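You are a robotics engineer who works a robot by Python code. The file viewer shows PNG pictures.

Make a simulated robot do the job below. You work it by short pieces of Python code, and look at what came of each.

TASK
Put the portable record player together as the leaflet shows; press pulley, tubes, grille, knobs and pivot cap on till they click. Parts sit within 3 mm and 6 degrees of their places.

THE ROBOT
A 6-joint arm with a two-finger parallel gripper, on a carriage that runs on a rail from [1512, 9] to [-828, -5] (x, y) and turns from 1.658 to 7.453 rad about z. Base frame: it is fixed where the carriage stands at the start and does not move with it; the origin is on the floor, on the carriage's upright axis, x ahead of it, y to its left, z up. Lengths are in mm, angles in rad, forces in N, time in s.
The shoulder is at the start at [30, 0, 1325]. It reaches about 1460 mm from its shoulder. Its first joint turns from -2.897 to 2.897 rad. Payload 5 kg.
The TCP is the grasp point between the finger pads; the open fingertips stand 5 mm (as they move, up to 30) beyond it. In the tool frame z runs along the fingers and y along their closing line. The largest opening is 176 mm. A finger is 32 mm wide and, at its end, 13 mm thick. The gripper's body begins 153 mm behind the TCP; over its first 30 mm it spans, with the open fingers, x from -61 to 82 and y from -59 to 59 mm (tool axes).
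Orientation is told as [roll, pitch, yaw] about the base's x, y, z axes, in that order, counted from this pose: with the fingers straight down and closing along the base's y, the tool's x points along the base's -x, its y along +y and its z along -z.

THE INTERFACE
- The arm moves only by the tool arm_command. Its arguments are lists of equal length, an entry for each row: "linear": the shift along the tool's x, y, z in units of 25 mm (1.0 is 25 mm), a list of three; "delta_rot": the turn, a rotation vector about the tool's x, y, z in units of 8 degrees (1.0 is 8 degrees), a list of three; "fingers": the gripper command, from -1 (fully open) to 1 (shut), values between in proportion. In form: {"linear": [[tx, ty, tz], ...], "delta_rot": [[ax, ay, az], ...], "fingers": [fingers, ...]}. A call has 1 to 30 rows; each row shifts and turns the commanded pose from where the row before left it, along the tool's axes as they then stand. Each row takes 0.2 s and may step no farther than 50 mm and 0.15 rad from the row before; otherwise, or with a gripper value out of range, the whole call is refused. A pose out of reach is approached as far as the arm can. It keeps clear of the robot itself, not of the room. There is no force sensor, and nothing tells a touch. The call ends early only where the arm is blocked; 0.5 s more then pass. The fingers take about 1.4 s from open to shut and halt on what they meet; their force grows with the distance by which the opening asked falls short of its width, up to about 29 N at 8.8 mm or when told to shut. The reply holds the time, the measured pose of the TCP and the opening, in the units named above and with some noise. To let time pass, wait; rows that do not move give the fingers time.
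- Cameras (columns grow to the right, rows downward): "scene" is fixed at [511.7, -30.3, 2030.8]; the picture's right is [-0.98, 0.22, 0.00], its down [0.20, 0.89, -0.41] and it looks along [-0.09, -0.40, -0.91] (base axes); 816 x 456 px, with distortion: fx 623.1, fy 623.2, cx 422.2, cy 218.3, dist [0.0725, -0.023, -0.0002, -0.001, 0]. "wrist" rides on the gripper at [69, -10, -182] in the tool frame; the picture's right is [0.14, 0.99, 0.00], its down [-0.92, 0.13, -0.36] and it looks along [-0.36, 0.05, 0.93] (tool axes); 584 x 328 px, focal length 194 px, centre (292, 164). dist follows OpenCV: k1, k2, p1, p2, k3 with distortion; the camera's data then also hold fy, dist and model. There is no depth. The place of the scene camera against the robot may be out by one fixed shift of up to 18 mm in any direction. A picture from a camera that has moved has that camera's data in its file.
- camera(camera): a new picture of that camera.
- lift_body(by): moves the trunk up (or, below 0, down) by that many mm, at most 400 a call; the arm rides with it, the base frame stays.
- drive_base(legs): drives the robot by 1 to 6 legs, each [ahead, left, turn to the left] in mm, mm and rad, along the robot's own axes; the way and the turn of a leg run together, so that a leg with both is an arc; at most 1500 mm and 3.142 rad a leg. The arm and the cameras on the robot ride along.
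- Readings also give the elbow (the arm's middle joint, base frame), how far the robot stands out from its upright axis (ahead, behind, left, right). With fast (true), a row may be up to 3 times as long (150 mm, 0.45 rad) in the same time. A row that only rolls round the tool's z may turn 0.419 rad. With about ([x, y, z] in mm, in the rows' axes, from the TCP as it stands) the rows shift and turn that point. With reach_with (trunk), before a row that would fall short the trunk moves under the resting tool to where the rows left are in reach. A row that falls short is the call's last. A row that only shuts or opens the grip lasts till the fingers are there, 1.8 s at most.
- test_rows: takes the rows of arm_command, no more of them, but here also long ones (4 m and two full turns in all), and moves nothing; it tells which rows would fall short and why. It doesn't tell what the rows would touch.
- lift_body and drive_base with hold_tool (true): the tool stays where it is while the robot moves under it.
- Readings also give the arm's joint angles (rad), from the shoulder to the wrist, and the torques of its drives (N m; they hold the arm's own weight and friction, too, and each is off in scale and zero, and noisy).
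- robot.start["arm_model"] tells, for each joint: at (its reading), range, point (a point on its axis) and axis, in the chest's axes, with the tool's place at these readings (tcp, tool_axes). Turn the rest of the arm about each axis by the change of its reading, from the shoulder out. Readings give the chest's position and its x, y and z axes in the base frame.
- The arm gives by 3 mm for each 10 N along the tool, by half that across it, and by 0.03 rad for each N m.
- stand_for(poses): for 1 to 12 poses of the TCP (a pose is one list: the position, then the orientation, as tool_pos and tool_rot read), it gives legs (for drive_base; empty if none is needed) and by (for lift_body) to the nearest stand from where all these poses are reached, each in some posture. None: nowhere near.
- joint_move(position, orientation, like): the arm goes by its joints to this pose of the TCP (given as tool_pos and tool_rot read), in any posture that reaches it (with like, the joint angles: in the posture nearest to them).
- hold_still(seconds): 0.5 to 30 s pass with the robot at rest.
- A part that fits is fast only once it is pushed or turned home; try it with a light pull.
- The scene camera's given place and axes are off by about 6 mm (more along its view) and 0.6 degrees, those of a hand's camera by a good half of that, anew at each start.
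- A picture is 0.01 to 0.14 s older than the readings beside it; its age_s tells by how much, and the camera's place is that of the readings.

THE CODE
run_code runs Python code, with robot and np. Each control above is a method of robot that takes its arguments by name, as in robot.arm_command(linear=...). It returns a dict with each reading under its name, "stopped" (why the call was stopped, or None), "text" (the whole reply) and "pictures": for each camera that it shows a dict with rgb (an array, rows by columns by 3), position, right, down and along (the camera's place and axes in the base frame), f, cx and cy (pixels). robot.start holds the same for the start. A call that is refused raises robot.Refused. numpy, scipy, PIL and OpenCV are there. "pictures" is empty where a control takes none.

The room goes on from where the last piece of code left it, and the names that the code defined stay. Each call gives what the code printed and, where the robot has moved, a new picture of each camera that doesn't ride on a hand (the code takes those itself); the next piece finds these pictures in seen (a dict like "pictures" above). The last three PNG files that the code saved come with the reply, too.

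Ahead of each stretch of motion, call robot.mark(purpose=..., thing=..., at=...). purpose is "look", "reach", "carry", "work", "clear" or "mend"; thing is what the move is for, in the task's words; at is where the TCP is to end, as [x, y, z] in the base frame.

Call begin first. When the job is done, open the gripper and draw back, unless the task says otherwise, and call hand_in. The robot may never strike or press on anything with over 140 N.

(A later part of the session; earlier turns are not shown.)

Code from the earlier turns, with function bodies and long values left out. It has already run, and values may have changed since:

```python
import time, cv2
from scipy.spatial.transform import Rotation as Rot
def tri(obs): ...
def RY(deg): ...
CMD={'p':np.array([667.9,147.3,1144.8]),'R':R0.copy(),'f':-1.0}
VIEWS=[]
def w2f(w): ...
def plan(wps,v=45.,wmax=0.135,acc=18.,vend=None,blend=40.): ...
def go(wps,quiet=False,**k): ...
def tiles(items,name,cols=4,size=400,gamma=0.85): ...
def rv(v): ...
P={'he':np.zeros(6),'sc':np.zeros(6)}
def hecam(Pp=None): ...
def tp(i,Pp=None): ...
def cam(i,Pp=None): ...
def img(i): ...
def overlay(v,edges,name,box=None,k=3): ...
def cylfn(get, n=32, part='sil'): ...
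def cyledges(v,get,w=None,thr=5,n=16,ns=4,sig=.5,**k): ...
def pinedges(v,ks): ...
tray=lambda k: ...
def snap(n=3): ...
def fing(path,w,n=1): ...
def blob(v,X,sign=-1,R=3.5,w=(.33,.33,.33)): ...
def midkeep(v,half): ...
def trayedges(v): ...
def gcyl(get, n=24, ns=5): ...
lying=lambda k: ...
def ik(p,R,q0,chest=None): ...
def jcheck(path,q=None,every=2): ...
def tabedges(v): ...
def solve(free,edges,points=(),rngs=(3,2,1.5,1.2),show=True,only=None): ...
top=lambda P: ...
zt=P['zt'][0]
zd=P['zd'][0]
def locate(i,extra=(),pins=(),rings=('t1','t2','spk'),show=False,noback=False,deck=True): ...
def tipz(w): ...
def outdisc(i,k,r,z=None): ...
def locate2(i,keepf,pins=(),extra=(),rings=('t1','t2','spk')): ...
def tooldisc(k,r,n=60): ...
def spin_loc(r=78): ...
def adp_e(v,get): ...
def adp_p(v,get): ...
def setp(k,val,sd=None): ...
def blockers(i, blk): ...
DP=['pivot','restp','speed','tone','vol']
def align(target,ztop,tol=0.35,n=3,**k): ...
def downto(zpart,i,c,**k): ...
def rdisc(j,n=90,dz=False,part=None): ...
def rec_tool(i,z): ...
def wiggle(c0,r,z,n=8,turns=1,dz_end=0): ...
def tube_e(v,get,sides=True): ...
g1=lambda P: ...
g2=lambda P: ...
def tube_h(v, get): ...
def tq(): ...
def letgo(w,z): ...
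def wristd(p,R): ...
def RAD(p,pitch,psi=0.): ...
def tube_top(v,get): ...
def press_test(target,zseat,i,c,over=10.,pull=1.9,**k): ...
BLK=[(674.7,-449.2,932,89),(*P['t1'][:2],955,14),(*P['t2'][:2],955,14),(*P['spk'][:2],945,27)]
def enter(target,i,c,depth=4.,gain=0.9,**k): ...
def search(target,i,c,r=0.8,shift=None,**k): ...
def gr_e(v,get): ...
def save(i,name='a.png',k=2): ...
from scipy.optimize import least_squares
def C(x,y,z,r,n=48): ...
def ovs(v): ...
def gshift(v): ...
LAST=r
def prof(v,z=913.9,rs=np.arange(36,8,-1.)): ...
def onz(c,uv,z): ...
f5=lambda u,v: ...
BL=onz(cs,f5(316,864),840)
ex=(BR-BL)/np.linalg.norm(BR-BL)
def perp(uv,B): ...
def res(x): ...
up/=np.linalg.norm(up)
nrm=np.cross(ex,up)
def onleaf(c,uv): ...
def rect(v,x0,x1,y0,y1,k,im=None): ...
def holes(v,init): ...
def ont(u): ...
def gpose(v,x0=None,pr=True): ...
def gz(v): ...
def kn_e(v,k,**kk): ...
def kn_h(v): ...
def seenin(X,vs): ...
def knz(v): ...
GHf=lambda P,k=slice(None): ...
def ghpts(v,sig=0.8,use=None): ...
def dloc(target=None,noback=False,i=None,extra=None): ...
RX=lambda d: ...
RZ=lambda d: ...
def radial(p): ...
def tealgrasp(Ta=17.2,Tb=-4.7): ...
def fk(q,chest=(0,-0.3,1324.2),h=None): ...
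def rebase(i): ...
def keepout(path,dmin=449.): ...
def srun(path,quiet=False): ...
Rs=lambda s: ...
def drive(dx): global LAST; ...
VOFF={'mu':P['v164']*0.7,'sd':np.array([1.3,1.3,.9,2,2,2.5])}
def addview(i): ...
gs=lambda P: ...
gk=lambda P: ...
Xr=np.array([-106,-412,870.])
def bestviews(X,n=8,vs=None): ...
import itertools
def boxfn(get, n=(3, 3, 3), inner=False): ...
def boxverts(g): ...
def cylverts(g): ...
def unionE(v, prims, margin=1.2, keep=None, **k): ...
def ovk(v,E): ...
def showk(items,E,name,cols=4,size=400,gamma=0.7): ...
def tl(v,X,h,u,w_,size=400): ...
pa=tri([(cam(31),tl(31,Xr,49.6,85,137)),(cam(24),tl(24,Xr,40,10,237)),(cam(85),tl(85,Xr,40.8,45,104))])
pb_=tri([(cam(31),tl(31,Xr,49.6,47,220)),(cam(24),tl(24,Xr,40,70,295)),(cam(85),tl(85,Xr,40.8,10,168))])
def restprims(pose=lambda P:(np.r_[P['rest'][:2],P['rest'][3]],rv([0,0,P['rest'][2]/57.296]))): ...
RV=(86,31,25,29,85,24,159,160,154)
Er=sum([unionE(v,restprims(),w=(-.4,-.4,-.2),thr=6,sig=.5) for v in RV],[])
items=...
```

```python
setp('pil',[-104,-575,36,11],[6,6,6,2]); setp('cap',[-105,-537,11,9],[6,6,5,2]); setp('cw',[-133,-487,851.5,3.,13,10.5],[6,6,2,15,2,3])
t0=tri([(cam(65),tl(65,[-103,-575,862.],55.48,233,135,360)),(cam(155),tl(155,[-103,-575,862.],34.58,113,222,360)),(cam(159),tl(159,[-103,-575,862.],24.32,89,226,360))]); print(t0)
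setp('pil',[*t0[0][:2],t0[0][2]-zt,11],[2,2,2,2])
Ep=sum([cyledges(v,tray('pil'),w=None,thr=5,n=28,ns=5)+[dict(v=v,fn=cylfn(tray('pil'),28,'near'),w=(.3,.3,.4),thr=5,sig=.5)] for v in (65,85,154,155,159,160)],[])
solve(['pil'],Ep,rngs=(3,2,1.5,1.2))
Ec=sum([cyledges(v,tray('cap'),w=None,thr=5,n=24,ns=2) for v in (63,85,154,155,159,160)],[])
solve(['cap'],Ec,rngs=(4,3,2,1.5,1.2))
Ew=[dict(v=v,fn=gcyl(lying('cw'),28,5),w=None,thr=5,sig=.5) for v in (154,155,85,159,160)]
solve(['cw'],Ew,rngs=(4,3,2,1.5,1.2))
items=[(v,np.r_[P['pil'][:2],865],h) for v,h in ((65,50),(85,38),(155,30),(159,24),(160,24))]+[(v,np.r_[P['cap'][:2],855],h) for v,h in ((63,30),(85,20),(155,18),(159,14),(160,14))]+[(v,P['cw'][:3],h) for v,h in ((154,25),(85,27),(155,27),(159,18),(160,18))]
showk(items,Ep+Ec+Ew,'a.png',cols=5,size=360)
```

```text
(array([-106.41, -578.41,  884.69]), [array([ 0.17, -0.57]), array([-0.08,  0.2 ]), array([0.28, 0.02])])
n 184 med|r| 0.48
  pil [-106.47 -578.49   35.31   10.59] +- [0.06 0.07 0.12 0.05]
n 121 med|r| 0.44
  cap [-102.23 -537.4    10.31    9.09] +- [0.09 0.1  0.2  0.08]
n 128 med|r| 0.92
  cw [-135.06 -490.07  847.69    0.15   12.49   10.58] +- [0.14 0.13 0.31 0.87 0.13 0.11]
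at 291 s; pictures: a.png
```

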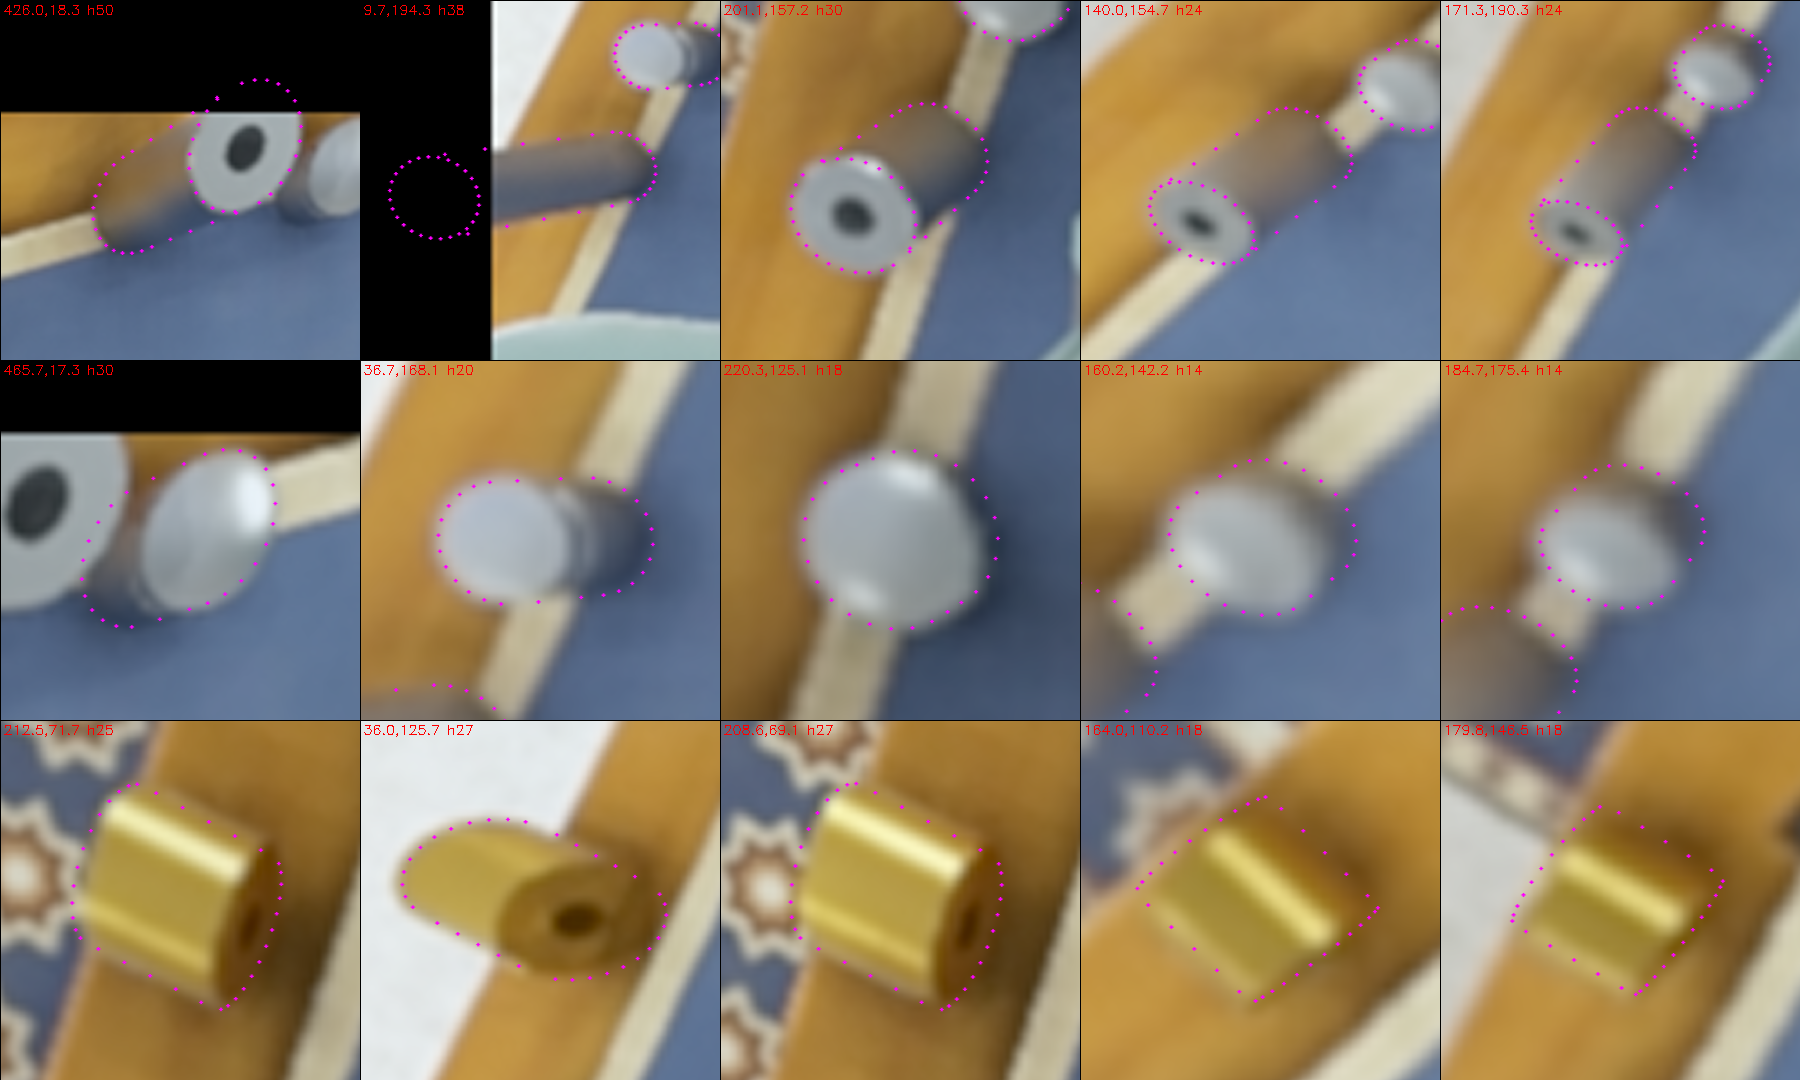

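```python
def grip_pts(w):
    T=[]; tz=30.
    for s in(-1,1):
        for x in(-16,0,16):
            for y in(w/2,w/2+13):
                for z in(tz,tz-12,tz-24): T.append([x,s*y,z])
        for x in(-19,0,19):
            for y,z in((w/2+28,-12),(w/2+24,0),(w/2+10,0),(w/2+34,-50),(59,-110)): T.append([x,s*y,z])
    for x in(-61,10,82):
        for y in(-59,0,59): T.append([x,y,-153]); T.append([x,y,-183])
    for x in(55,95):
        for y in(-35,20): T.append([x,y,-165])
    for a_ in np.arange(8)*np.pi/4: T.append([75*np.cos(a_),75*np.sin(a_),-333])
    return np.array(T,float)
OBS={'record':(674.7,-449.2,88,931.5),'spindle':(674.7,-449.2,19,950),'t1':(487.8,-525.3,14,958),'t2':(445,-525.5,14,958),'grille':(464.1,-427.2,30,927.5),'tone':(490.9,-334.5,12.5,915.5),'vol':(443.8,-334.8,12.5,915.5),'speed':(749,-328.8,12.2,915.5),
     'pivot':(537.7,-513.2,3.5,960),'restp':(537.3,-419.8,3,919),'rest':(-109.3,-412.1,9.5,898.5),'pil':(-106.5,-578.5,11,885),'cap':(-102.2,-537.4,9.2,861.5),'cw':(-134,-490,16,863),'head':(33,-435,20,862),'hub':(267,-564,12,876),'armA':(140,-568,22,874),'armB':(200,-567,22,874)}
def clear(path,skip=(),held=None,pr=True):
    out={}
    for n,(p,R,f) in enumerate(path):
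        T=grip_pts((1-f)*88 if f<0.85 or True else 0)
        if held is not None: T=np.vstack([T,held])
        X=p+T@R.T; D={}
        for k,(x,y,r_,z) in OBS.items():
            if k in skip: continue
            dr=np.hypot(X[:,0]-x,X[:,1]-y)-r_; dz=X[:,2]-z; D[k]=np.where((dr>0)&(dz>0),np.hypot(dr,dz),np.maximum(dr,dz)).min()
        def box(x0,x1,y0,y1,z): 
            d=np.stack([np.maximum(x0-X[:,0],X[:,0]-x1),np.maximum(y0-X[:,1],X[:,1]-y1),X[:,2]-z],1); return (np.linalg.norm(np.maximum(d,0),axis=1)+np.minimum(d.max(1),0)).min()
        D['deck']=box(421,777,-567,-302,zd); D['tray']=box(-118,402,-800,-348,zt); D['table']=box(-151,983,-870,-270,838.6)
        Y=X-BL; s=np.c_[Y@ex,Y@up,Y@nrm]; D['leaflet']=np.linalg.norm(np.c_[np.maximum(np.maximum(-s[:,0],s[:,0]-423),0),np.maximum(s[:,1]-303,0),s[:,2]],axis=1).min()
        for k,d in D.items():
            if k not in skip and (k not in out or d<out[k][0]): out[k]=(round(float(d),1),n)
    r=sorted(out.items(),key=lambda t:t[1][0])[:6]
    if pr: print('rows',len(path),'clear',r,'wrist',round(min(wristd(p,R) for p,R,f in path)))
    return r
def jwps(q0,q1,n=8,bump=0.,shape=lambda s:np.sin(np.pi*s)):
    out=[]
    for s in np.linspace(0,1,n+1)[1:]:
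        p,R=fk(q0+(q1-q0)*s,LAST['chest position']); out.append((p+[0,0,bump*shape(s)],R))
    return out
a=CMD['p'].copy(); R1=CMD['R']; W1=a-R1[:,2]*14+[0,0,24]; qa,_=ik(W1,R1,LAST['joint angles'])
yr=P['rest'][2]-90; Pr=np.r_[P['rest'][:2],0]; qb,e=ik(Pr+[8,-6,985],RY(yr),[2.1,0.75,0,2.45,0,-0.1,-2.0]); print(qa,qb,e)
wps=[(W1,R1,40)]+[(p,R,36) for p,R in jwps(qa,qb,8,bump=70,shape=lambda s:np.sin(np.pi*s**0.7))]+[(Pr+[-1,0.5,941],RY(yr),34)]
path=keepout(plan(wps,v=48,wmax=0.14,acc=14,vend=5,blend=30)); clear(path); jcheck(path);
```

```text
[-0.01  1.18  0.    2.3   1.21 -1.33 -2.81] [ 2.11  0.71  0.    2.46 -0.   -0.03 -2.02] 5.108132481561418e-05
rows 27 clear [('spindle', (3.2, 5)), ('t1', (4.2, 9)), ('pivot', (6.3, 7)), ('record', (7.1, 2)), ('speed', (7.2, 0)), ('t2', (8.9, 9))] wrist 486
0 [ 739. -301.  938.] [ 0.01  1.21  2.27  1.19 -1.34 -2.8 ] step 0.01  
2 [ 718. -330.  964.] [ 0.07  1.14  2.32  1.16 -1.28 -2.78] step 0.07  
4 [ 672. -410.  978.] [ 0.26  1.04  2.36  1.07 -1.14 -2.75] step 0.10  
6 [ 610. -480.  981.] [ 0.45  0.97  2.38  0.98 -1.01 -2.7 ] step 0.10  
8 [ 536. -536.  981.] [ 0.64  0.91  2.4   0.88 -0.87 -2.64] step 0.10  
10 [ 453. -578.  980.] [ 0.84  0.86  2.4   0.79 -0.74 -2.58] step 0.10  
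12 [ 363. -603.  977.] [ 1.04  0.82  2.41  0.68 -0.6  -2.51] step 0.10  
14 [ 270. -608.  976.] [ 1.24  0.79  2.42  0.57 -0.49 -2.43] step 0.10  
16 [ 178. -594.  975.] [ 1.43  0.76  2.43  0.45 -0.38 -2.35] step 0.09  
18 [  89. -566.  976.] [ 1.62  0.74  2.44  0.33 -0.27 -2.26] step 0.09  
20 [   8. -520.  978.] [ 1.81  0.73  2.45  0.2  -0.17 -2.17] step 0.10  
22 [ -61. -457.  982.] [ 1.99  0.71  2.47  0.08 -0.09 -2.08] step 0.09  
24 [-106. -415.  964.] [ 2.12  0.75  2.46 -0.   -0.07 -2.04] step 0.04  
26 [-110. -412.  941.] [ 2.13  0.8   2.46 -0.   -0.12 -2.05] step 0.01
at 291 s; pictures: none, as the robot has not moved
```

```python
def jw2(q0,q1,n,zs):
    out=[]
    for k,s in enumerate(np.linspace(0,1,n+1)[1:]):
        q=q0+(q1-q0)*s; sw=1-(1-s)**1.9; q[4:]=(q0+(q1-q0)*sw)[4:]; q[3]+=0.06*np.sin(np.pi*s)
        p,R=fk(q,LAST['chest position']); p[2]=zs[k]; out.append((p,R))
    return out
wps=[(W1,R1,40)]+[(p,R,36) for p,R in jw2(qa,qb,8,[1000,1018,1018,1010,1000,994,988,980])]+[(Pr+[-1,0.5,941],RY(yr),34)]
path=keepout(plan(wps,v=48,wmax=0.14,acc=14,vend=5,blend=30)); clear(path); jcheck(path);
```

```text
rows 26 clear [('speed', (7.2, 0)), ('deck', (11.9, 0)), ('rest', (14.4, 25)), ('record', (19.1, 3)), ('t2', (36.0, 11)), ('spindle', (39.9, 6))] wrist 478
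0 [ 739. -301.  937.] [ 0.01  1.21  2.27  1.19 -1.34 -2.8 ] step 0.01  
2 [ 720. -316.  969.] [ 0.05  1.11  2.34  1.15 -1.23 -2.78] step 0.09  
4 [ 680. -367.  996.] [ 0.23  0.94  2.41  1.02 -0.99 -2.76] step 0.13  
6 [ 619. -405. 1012.] [ 0.41  0.8   2.45  0.94 -0.74 -2.74] step 0.13  
8 [ 545. -434. 1018.] [ 0.62  0.71  2.47  0.87 -0.5  -2.73] step 0.11  
10 [ 458. -456. 1016.] [ 0.84  0.67  2.47  0.83 -0.3  -2.72] step 0.11  
12 [ 367. -469. 1009.] [ 1.06  0.66  2.48  0.8  -0.16 -2.73] step 0.11  
14 [ 275. -475. 1001.] [ 1.27  0.67  2.48  0.78 -0.07 -2.74] step 0.11  
16 [ 183. -474.  996.] [ 1.48  0.68  2.48  0.87 -0.03 -2.86] step 0.10  
17 [ 136. -471.  994.] [ 1.59  0.69  2.48  1.78 -0.01 -3.78] step 0.92 LIMIT 
18 [  91. -465.  992.] [ 1.69  0.69  2.48  1.63 -0.01 -3.64] step 0.15 LIMIT 
19 [  45. -458.  989.] [ 1.79  0.7   2.48  1.72 -0.   -3.74] step 0.10 LIMIT 
20 [   0. -448.  987.] [ 1.89  0.7   2.47  1.6  -0.   -3.62] step 0.12 LIMIT 
22 [ -87. -422.  981.] [ 2.08  0.71  2.47  0.02 -0.04 -2.04] step 0.09  
24 [-109. -412.  946.] [ 2.13  0.79  2.46 -0.   -0.11 -2.05] step 0.04  
25 [-110. -412.  941.] [ 2.13  0.8   2.46 -0.   -0.12 -2.05] step 0.01
at 291 s; pictures: none, as the robot has not moved
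```

```python
from scipy.interpolate import PchipInterpolator
def jplan(qs,ws,v=48.,wmax=0.14,acc=14.,vend=5.):
    ch=LAST['chest position']; q0,_=ik(CMD['p'],CMD['R'],LAST['joint angles']); qs=np.array([q0]+list(qs)); fs=np.array([CMD['f']]+[w2f(w) for w in ws])
    def met(A,B): return max(np.linalg.norm(A[0]-B[0]),np.linalg.norm(Rot.from_matrix(A[1].T@B[1]).as_rotvec())*v/wmax)
    F=[fk(q,ch) for q in qs]; t=np.r_[0,np.cumsum([max(met(F[k],F[k+1]),1) for k in range(len(qs)-1)])]; sp=PchipInterpolator(t,qs)
    tt=np.linspace(0,t[-1],240); G=[fk(q,ch) for q in sp(tt)]; L=np.r_[0,np.cumsum([met(G[k],G[k+1]) for k in range(len(G)-1)])]; T=L[-1]; n=1
    while True:
        k=np.arange(n); st=np.minimum(np.minimum(v,acc*(k+0.8)),vend+acc*(n-1-k))
        if st.sum()>=T: break
        n+=1
    ts=np.interp(np.cumsum(st)*T/st.sum(),L,tt); return [(*fk(sp(x),ch),float(np.interp(x,t,fs))) for x in ts]
def qz(q,z,r=None):
    # keep q1,q5..q7; set the TCP height (and the wrist's radius) with shoulder and elbow
    ch=np.array(LAST['chest position']); q=np.array(q,float)
    def f(x):
        y=q.copy(); y[1],y[3]=x; p,R=fk(y,ch); w=p-333*R[:,2]-ch-[30,0,0]; return [p[2]-z,np.hypot(*w[:2])-r]
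    q[[1,3]]=least_squares(f,q[[1,3]]).x; return q
qh,_=ik(Pr+[-1,0.5,941],RY(yr),qb); qv,_=ik(Pr+[0,0,972],RY(yr),qb)
mid=[qz([0.3,0.9,0,2.4,1.0,-0.9,-2.72],1005,490),qz([0.8,0.7,0,2.4,0.62,-0.42,-2.5],1015,485),qz([1.4,0.7,0,2.4,0.22,-0.14,-2.23],1000,480),qz([1.9,0.7,0,2.4,0.03,-0.06,-2.08],988,480)]
path=jplan([qa]+mid+[qv,qh],[40,38,36,36,36,34,34]); clear(path); jcheck(path,every=1);
```

```text
rows 26 clear [('speed', (8.1, 0)), ('deck', (11.8, 0)), ('rest', (14.4, 25)), ('t2', (22.1, 11)), ('record', (29.7, 0)), ('t1', (29.7, 10))] wrist 480
0 [ 740. -300.  937.] [ 0.    1.22  2.27  1.19 -1.34 -2.8 ] step 0.01  
1 [ 736. -293.  961.] [-0.01  1.17  2.3   1.2  -1.32 -2.81] step 0.04  
2 [ 721. -310.  987.] [ 0.04  1.08  2.35  1.17 -1.24 -2.79] step 0.09  
3 [ 697. -337.  998.] [ 0.12  1.    2.39  1.12 -1.13 -2.77] step 0.11  
4 [ 671. -361. 1002.] [ 0.21  0.94  2.42  1.06 -1.01 -2.75] step 0.12  
5 [ 646. -384. 1005.] [ 0.31  0.87  2.44  1.   -0.89 -2.72] step 0.12  
6 [ 622. -407. 1008.] [ 0.41  0.82  2.45  0.92 -0.77 -2.68] step 0.12  
7 [ 593. -429. 1012.] [ 0.52  0.77  2.46  0.83 -0.65 -2.63] step 0.12  
8 [ 555. -451. 1016.] [ 0.65  0.73  2.46  0.73 -0.54 -2.57] step 0.12  
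9 [ 511. -470. 1016.] [ 0.77  0.7   2.47  0.64 -0.44 -2.51] step 0.12  
10 [ 466. -485. 1011.] [ 0.88  0.69  2.47  0.56 -0.37 -2.46] step 0.11  
11 [ 420. -496. 1007.] [ 0.99  0.69  2.47  0.49 -0.31 -2.41] step 0.11  
12 [ 373. -504. 1004.] [ 1.09  0.68  2.48  0.41 -0.26 -2.36] step 0.10  
13 [ 325. -509. 1002.] [ 1.19  0.68  2.48  0.34 -0.21 -2.32] step 0.10  
14 [ 277. -511. 1001.] [ 1.29  0.68  2.48  0.28 -0.17 -2.27] step 0.10  
15 [ 229. -512. 1000.] [ 1.39  0.68  2.48  0.22 -0.14 -2.23] step 0.10  
16 [ 181. -511.  999.] [ 1.49  0.68  2.48  0.18 -0.12 -2.2 ] step 0.10  
17 [ 134. -504.  997.] [ 1.59  0.68  2.48  0.13 -0.1  -2.16] step 0.10  
18 [  87. -494.  995.] [ 1.69  0.69  2.48  0.09 -0.08 -2.13] step 0.10  
19 [  41. -480.  992.] [ 1.78  0.69  2.48  0.06 -0.07 -2.1 ] step 0.10  
20 [  -4. -463.  989.] [ 1.88  0.7   2.48  0.03 -0.06 -2.08] step 0.10  
21 [ -48. -445.  986.] [ 1.98  0.7   2.48  0.02 -0.06 -2.07] step 0.10  
22 [ -90. -425.  981.] [ 2.08  0.71  2.47  0.   -0.06 -2.05] step 0.10  
23 [-110. -411.  965.] [ 2.13  0.75  2.46 -0.   -0.07 -2.05] step 0.05  
24 [-110. -412.  946.] [ 2.13  0.79  2.46 -0.   -0.11 -2.05] step 0.04  
25 [-110. -412.  941.] [ 2.13  0.8   2.46 -0.   -0.12 -2.05] step 0.01
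at 291 s; pictures: none, as the robot has not moved
```

```python
robot.mark(purpose='reach',thing='arm rest',at=[-109.3,-412.1,906.0])
srun(path)
VOFF['mu']=np.zeros(6); VOFF['sd']=np.array([2,2,1,2,2,3.])
i=snap(); E=locate(i,extra=trayedges(i)+tabedges(i),rings=(),deck=False); print(P['v%d'%i])
setp('rest',P['rest'],[3,3,4,0.2]); Er=unionE(i,restprims(),w=(-.4,-.4,-.2),thr=6,sig=.5,nomask=True)
solve(['rest'],Er,rngs=(3,2,1.5,1.2))
overlay(i,E,'a.png',k=3); tiles([(img(i),cam(i).proj(np.r_[P['rest'][:2],875]),20),(img(i),cam(i).proj(np.r_[P['rest'][:2],875]),20,ovk(i,Er))],'b.png',cols=2,size=600,gamma=0.5)
```

```text
t 296.8 pos [-108.8, -417.2, 939.0] err [ 1.5 -5.6 -2. ] rerr mrad [ 5. -7.  4.] w 34.3 tq [2.25, -54.48, 6.49, -2.43, -0.02, 0.04, 0.74]
view 169 cam in tool [  67.72   -9.79 -183.04]
tool [-109.26 -417.53  939.54] -cmd [ 1.02 -5.97 -1.46] tilt mrad [ 4.5 -6.5  4.7] n 51
[-0.72 -0.23  0.52  0.29 -0.1   0.1 ]
n 15 med|r| 0.34
  rest [-109.04 -412.74   85.21  848.8 ] +- [0.3  0.26 2.46 0.2 ]
at 297 s; pictures: scene, a.png, b.png
```

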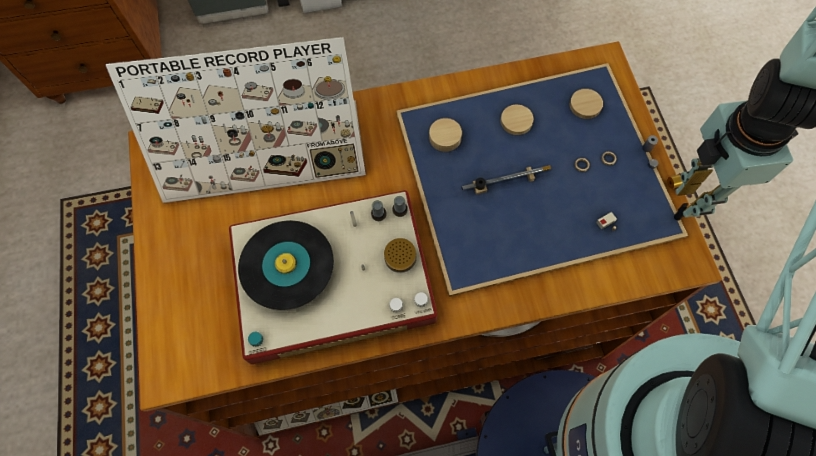

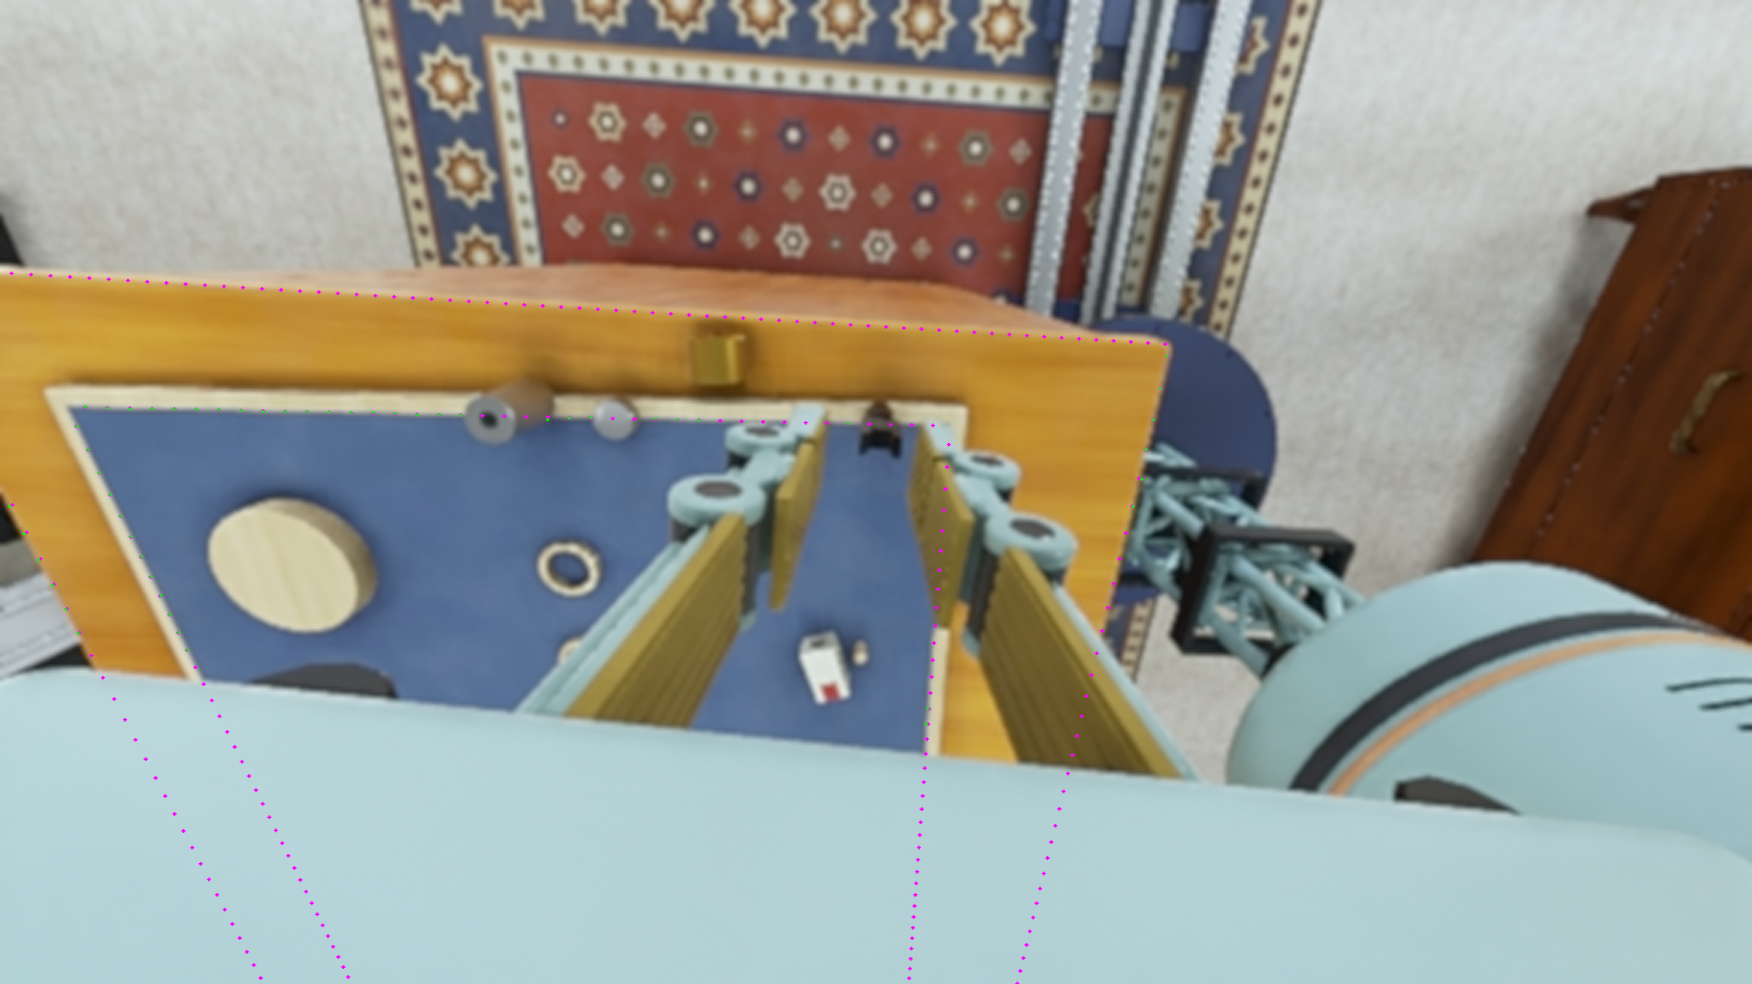

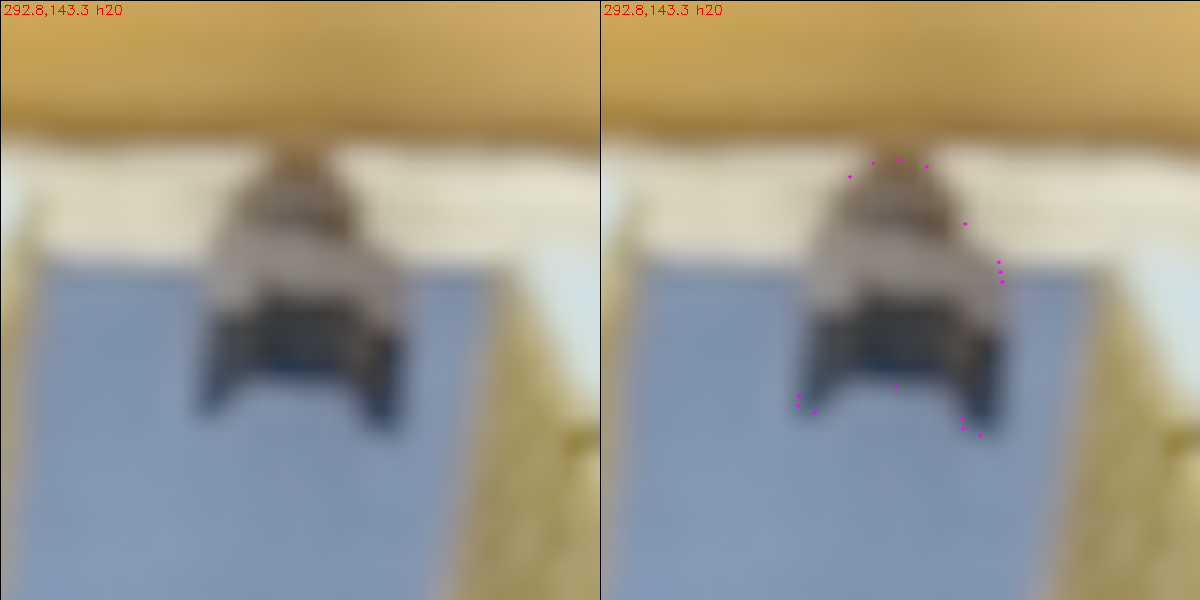

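```python
Q=rv(np.array([0,-2,6.])/1000); o=np.array([742,-305,935.]); CMD['p']=o+Q@(CMD['p']-o)+[0.5,0.6,0.6]; CMD['R']=Q@CMD['R']; lagv=tp(i)[0]-CMD['p']; print(lagv)
Rr=RY(-4.6); tgt=np.r_[-109.1,-412.5,906.]-lagv*0.7
path=plan([(np.r_[tgt[:2],933.],Rr,34),(tgt,Rr,34)],v=9,acc=5,vend=3,blend=3); path=fing(path,2,1); srun(path)
i=snap(); E=locate(i,extra=trayedges(i)+tabedges(i),rings=(),deck=False); print(P['v%d'%i])
p,R=tp(i); setp('rest',[-109.1,p[1],np.degrees(np.arctan2(R[1,1],R[0,1])),848.8],[2,1,1,0.2]); Er=unionE(i,restprims(),w=(-.4,-.4,-.2),thr=5,sig=.5,nomask=True,margin=0.6,keep=midkeep(i,6))
solve(['rest'],Er,rngs=(2,1.5,1.2)); hh=R.T@(np.r_[P['rest'][:2],848.8]-p); print('in hand',hh)
tiles([(img(i),cam(i).proj(np.r_[P['rest'][:2],875]),20),(img(i),cam(i).proj(np.r_[P['rest'][:2],875]),20,ovk(i,Er))],'b.png',cols=2,size=600,gamma=0.5)
```

```text
[-0.12 -1.45 -0.36]
t 299.0 pos [-108.7, -412.5, 905.0] err [ 0.3 -1.  -1.3] rerr mrad [ 5. -2. -1.] w 18.1 tq [2.01, -54.67, 7.14, -2.39, 0.36, 0.15, 0.54]
view 170 cam in tool [  68.59   -9.9  -183.09]
tool [-109.13 -411.68  905.54] -cmd [-0.12 -0.2  -0.71] tilt mrad [ 5.5 -2.2 -0. ] n 34
[-0.51  0.05  0.56 -0.63 -0.28  0.6 ]
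n 9 med|r| 0.21
  rest [-108.46 -411.79   85.44  848.8 ] +- [0.34 0.26 0.99 0.2 ]
in hand [-0.58 -0.37 56.74]
at 299 s; pictures: scene, b.png
```

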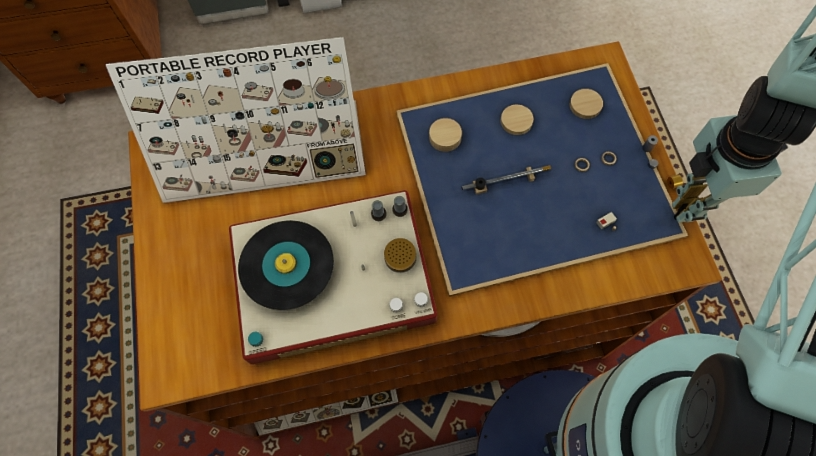

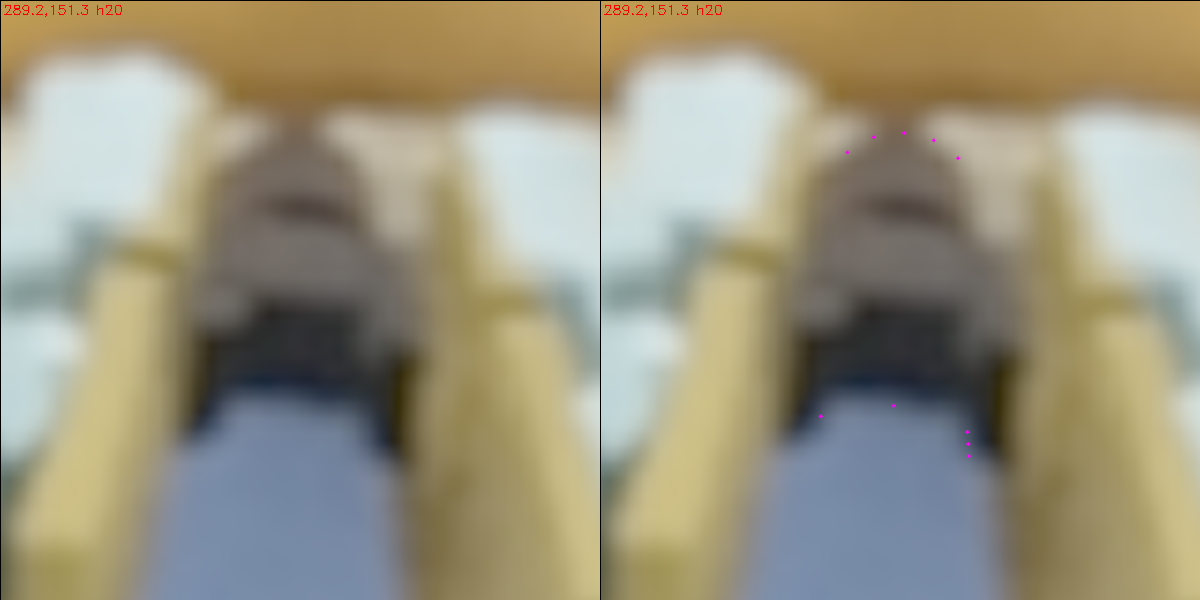

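```python
setp('h',[-0.15,-0.2,56.75]); OBS.pop('rest')
def heldcyl(r,z0,z1,x=0): return np.array([[x+r*np.cos(a_),r*np.sin(a_),z] for a_ in np.arange(8)*np.pi/4 for z in(z0,z1)]+[[x,0,z1]])
so=np.r_[P['restp'][:2],zd+18.6]; Rp=RY(-89.8); DP[:]=['pivot']; BLK.append((749,-328.8,916,13))
robot.mark(purpose='carry',thing='arm rest',at=[537.3,-419.8,957.0])
a=CMD['p'].copy(); ph=so+[0,0,3.5]-Rp@P['h']-[0.6,-0.8,0]
path=keepout(plan([(a+[2,-2,35],Rr),(np.r_[140,-475,1000.],RY(-40)),(np.r_[420,-440,1012.],RY(-80)),(ph+[-4,0,22],Rp),(ph,Rp)],v=48,acc=14,vend=3,blend=60),460)
clear(path,skip=('restp',),held=heldcyl(7,30,56.8)); srun(path)
VOFF['sd']=np.array([1.5,1.5,.9,2,2,2.5])
i,c=dloc(so); print(P['v%d'%i]); overlay(i,VIEWS[i]['E']+pinedges(i,['restp']),'a.png',k=3)
```

```text
rows 19 clear [('tray', (11.2, 0)), ('grille', (20.2, 15)), ('table', (21.6, 0)), ('deck', (22.1, 18)), ('record', (40.6, 18)), ('head', (51.5, 4))] wrist 464
t 303.2 pos [539.7, -419.8, 978.3] err [ 2.8 -0.9 -0.8] rerr mrad [ 2. -1. -4.] w 18.1 tq [3.62, -56.23, 6.52, -9.54, 0.2, 0.2, 0.44]
view 171 cam in tool [  66.96   -7.73 -181.47]
  tool [ 540.68 -419.8   977.9 ] lag [ 3.79 -0.91 -1.17] tilt [ 2.  -0.2 -4. ] n 68 [24] part [ 540.5  -419.84  921.15] ('off', array([3.2, 0. ]))
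[0.1  0.42 0.33 0.49 0.51 0.83]
at 303 s; pictures: scene, a.png
```

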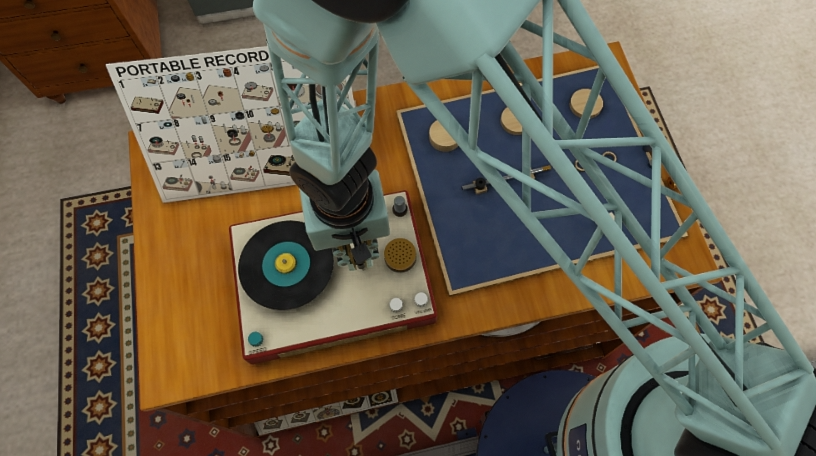

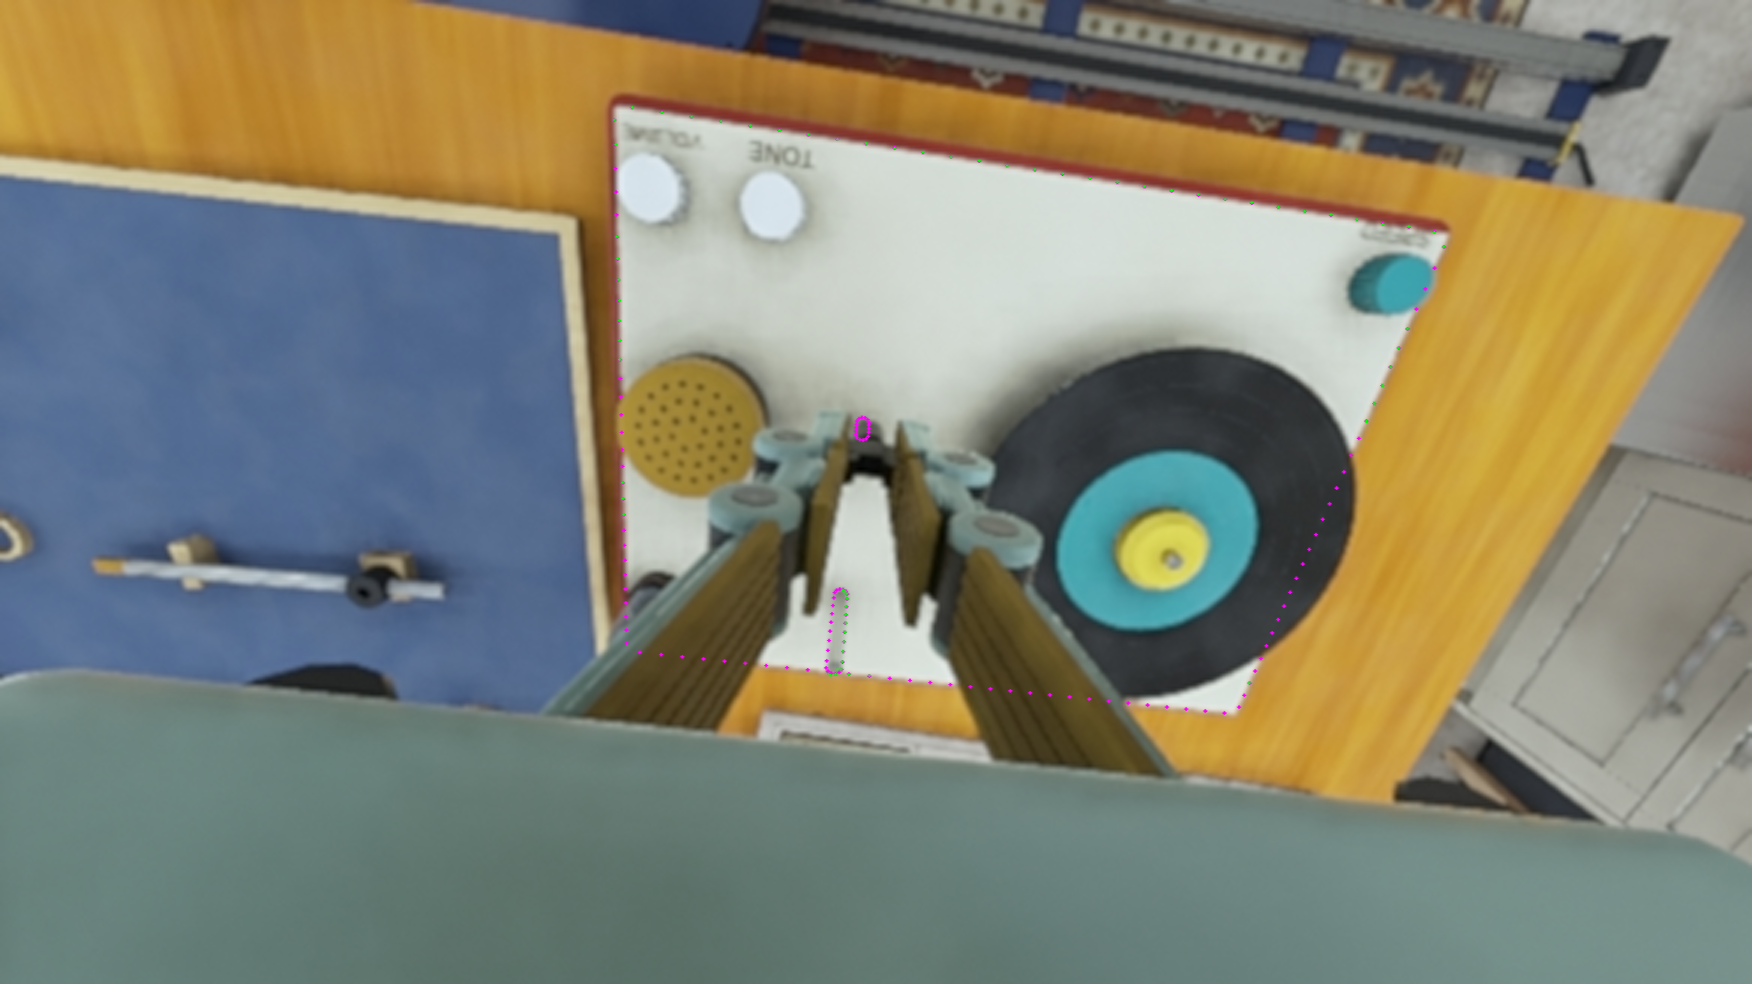

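```python
old=P['restp'].copy(); setp('restp',old,[.5,.5,.7,.2]); solve(['restp'],sum([pinedges(v,['restp']) for v in (163,164,165,168,149,150,146,104,109,80,87)],[]),rngs=(1.5,1.2))
so=np.r_[(P['restp'][:2]+old[:2])/2,zd+18.6]
robot.mark(purpose='work',thing='arm rest',at=[537.3,-419.8,957.0])
i,c,ok=enter(so,i,c,depth=4.5,gain=0.95); print(ok)
```

```text
n 125 med|r| 0.28
  restp [ 537.33 -419.8    18.95    2.6 ] +- [0.1  0.11 0.18 0.07]
view 172 cam in tool [  68.26   -9.35 -181.98]
  tool [ 537.3  -420.05  971.97] lag [ 3.43 -1.17 -0.27] tilt [ 2.8 -2.  -5.6] n 78 [22] part [ 537.21 -420.04  915.22] ('off', array([-0.1 , -0.22]))
   tq [4.76, -57.71, 7.38, -8.02, 0.34, 0.36, 0.92]
True
at 304 s; pictures: scene
```

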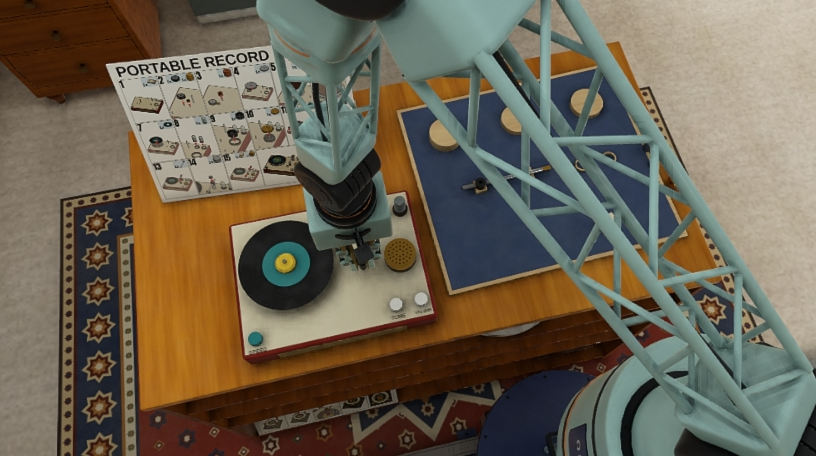

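```python
xy=CMD['p'][:2]+[0,0.1]
go([(np.r_[xy,954.],)],v=4,acc=3,vend=2,quiet=True); i,c=dloc(so); tq()
tiles([(img(v),hecam(P).proj(np.array([0,0,30.])),20) for v in (170,171,172,i)],'b.png',cols=4,size=400,gamma=0.6)
```

```text
view 173 cam in tool [  66.8    -9.07 -182.68]
  tool [ 536.91 -419.79  957.08] lag [ 3.04 -1.02  3.08] tilt [ 2.1 -4.7 -4.1] n 82 [20] part [ 536.97 -419.82  900.33] ('off', array([-0.34, -0.  ]))
   tq [7.0, -50.92, 6.58, -5.65, 0.43, 0.27, 0.44]
at 306 s; pictures: scene, b.png
```

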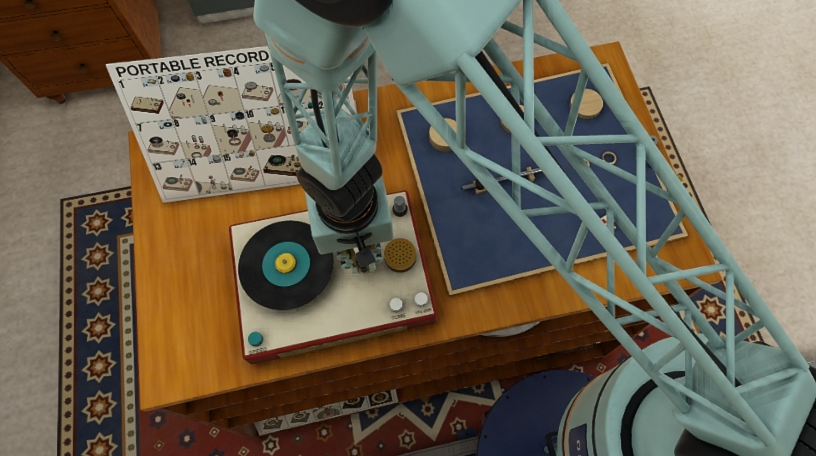

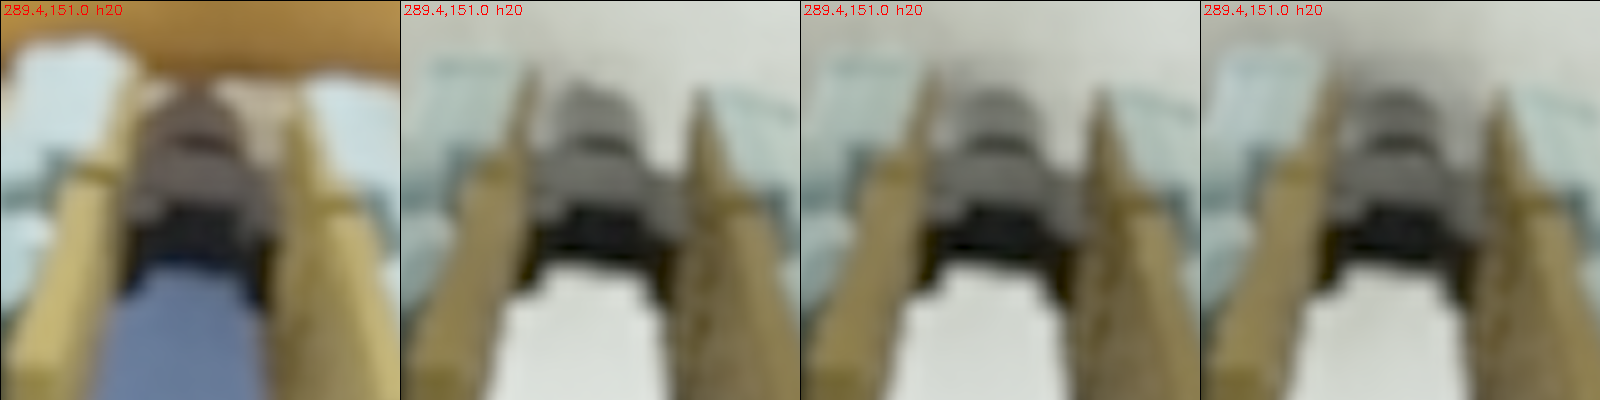

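```python
robot.mark(purpose='clear',thing='arm rest',at=[537.3,-419.8,995.0])
letgo(32,957.2); OBS['rest']=(537.3,-419.8,10,950); OBS.pop('restp'); BLK.append((537.3,-419.8,950,10))
robot.mark(purpose='reach',thing='pillar',at=[-106.5,-578.5,897.0])
a=CMD['p'].copy(); Pp=np.r_[P['pil'][:2],0]
path=keepout(plan([(a+[0,0,50],Rp,32),(np.r_[420,-455,1018.],RY(-78),32),(np.r_[20,-560,965.],RY(-6),34),(Pp+[3,1,950],RY(0),34),(Pp+[-0.5,0.8,924],RY(0),34)],v=48,acc=14,vend=5,blend=22),460)
clear(path); srun(path)
i=snap(); E=locate(i,extra=trayedges(i)+tabedges(i),rings=(),deck=False); print(P['v%d'%i])
def pil_e(v,get,keep=None):
    return [dict(v=v,fn=cylfn(get,40,'top'),w=None,thr=4,sig=.5,nomask=True,keep=keep)]
setp('pil',P['pil'],[2,2,0.1,0.3]); Ep=pil_e(i,tray('pil')); solve(['pil'],Ep,rngs=(2.5,1.5,1.2))
ub=blob(i,np.r_[P['pil'][:2],zt+P['pil'][2]],-1,5.5); print('hole',onz(cam(i),ub,zt+P['pil'][2]))
overlay(i,E,'a.png',k=3); showk([(i,np.r_[P['pil'][:2],875],22)],Ep,'b.png',cols=1,size=600)
```

```text
rows 20 clear [('rest', (2.6, 0)), ('pil', (10.4, 19)), ('grille', (15.5, 0)), ('record', (25.5, 0)), ('cap', (32.6, 19)), ('deck', (37.7, 0))] wrist 510
t 311.1 pos [-105.6, -578.7, 924.6] err [ 1.4 -1.   0.6] rerr mrad [ 2.  1. -3.] w 33.2 tq [3.18, -62.76, 7.72, -9.46, 0.8, 0.32, 0.25]
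view 174 cam in tool [  69.75  -10.05 -180.35]
tool [-107.05 -578.06  923.4 ] -cmd [-0.08 -0.37 -0.6 ] tilt mrad [ 1.4 -0.7 -1.6] n 73
[-1.18  0.6   0.1  -0.69 -0.35  0.53]
n 34 med|r| 0.4
  pil [-106.49 -578.71   35.31   10.76] +- [0.17 0.17 0.1  0.11]
hole [-105.79 -578.4   884.27]
at 311 s; pictures: scene, a.png, b.png
```

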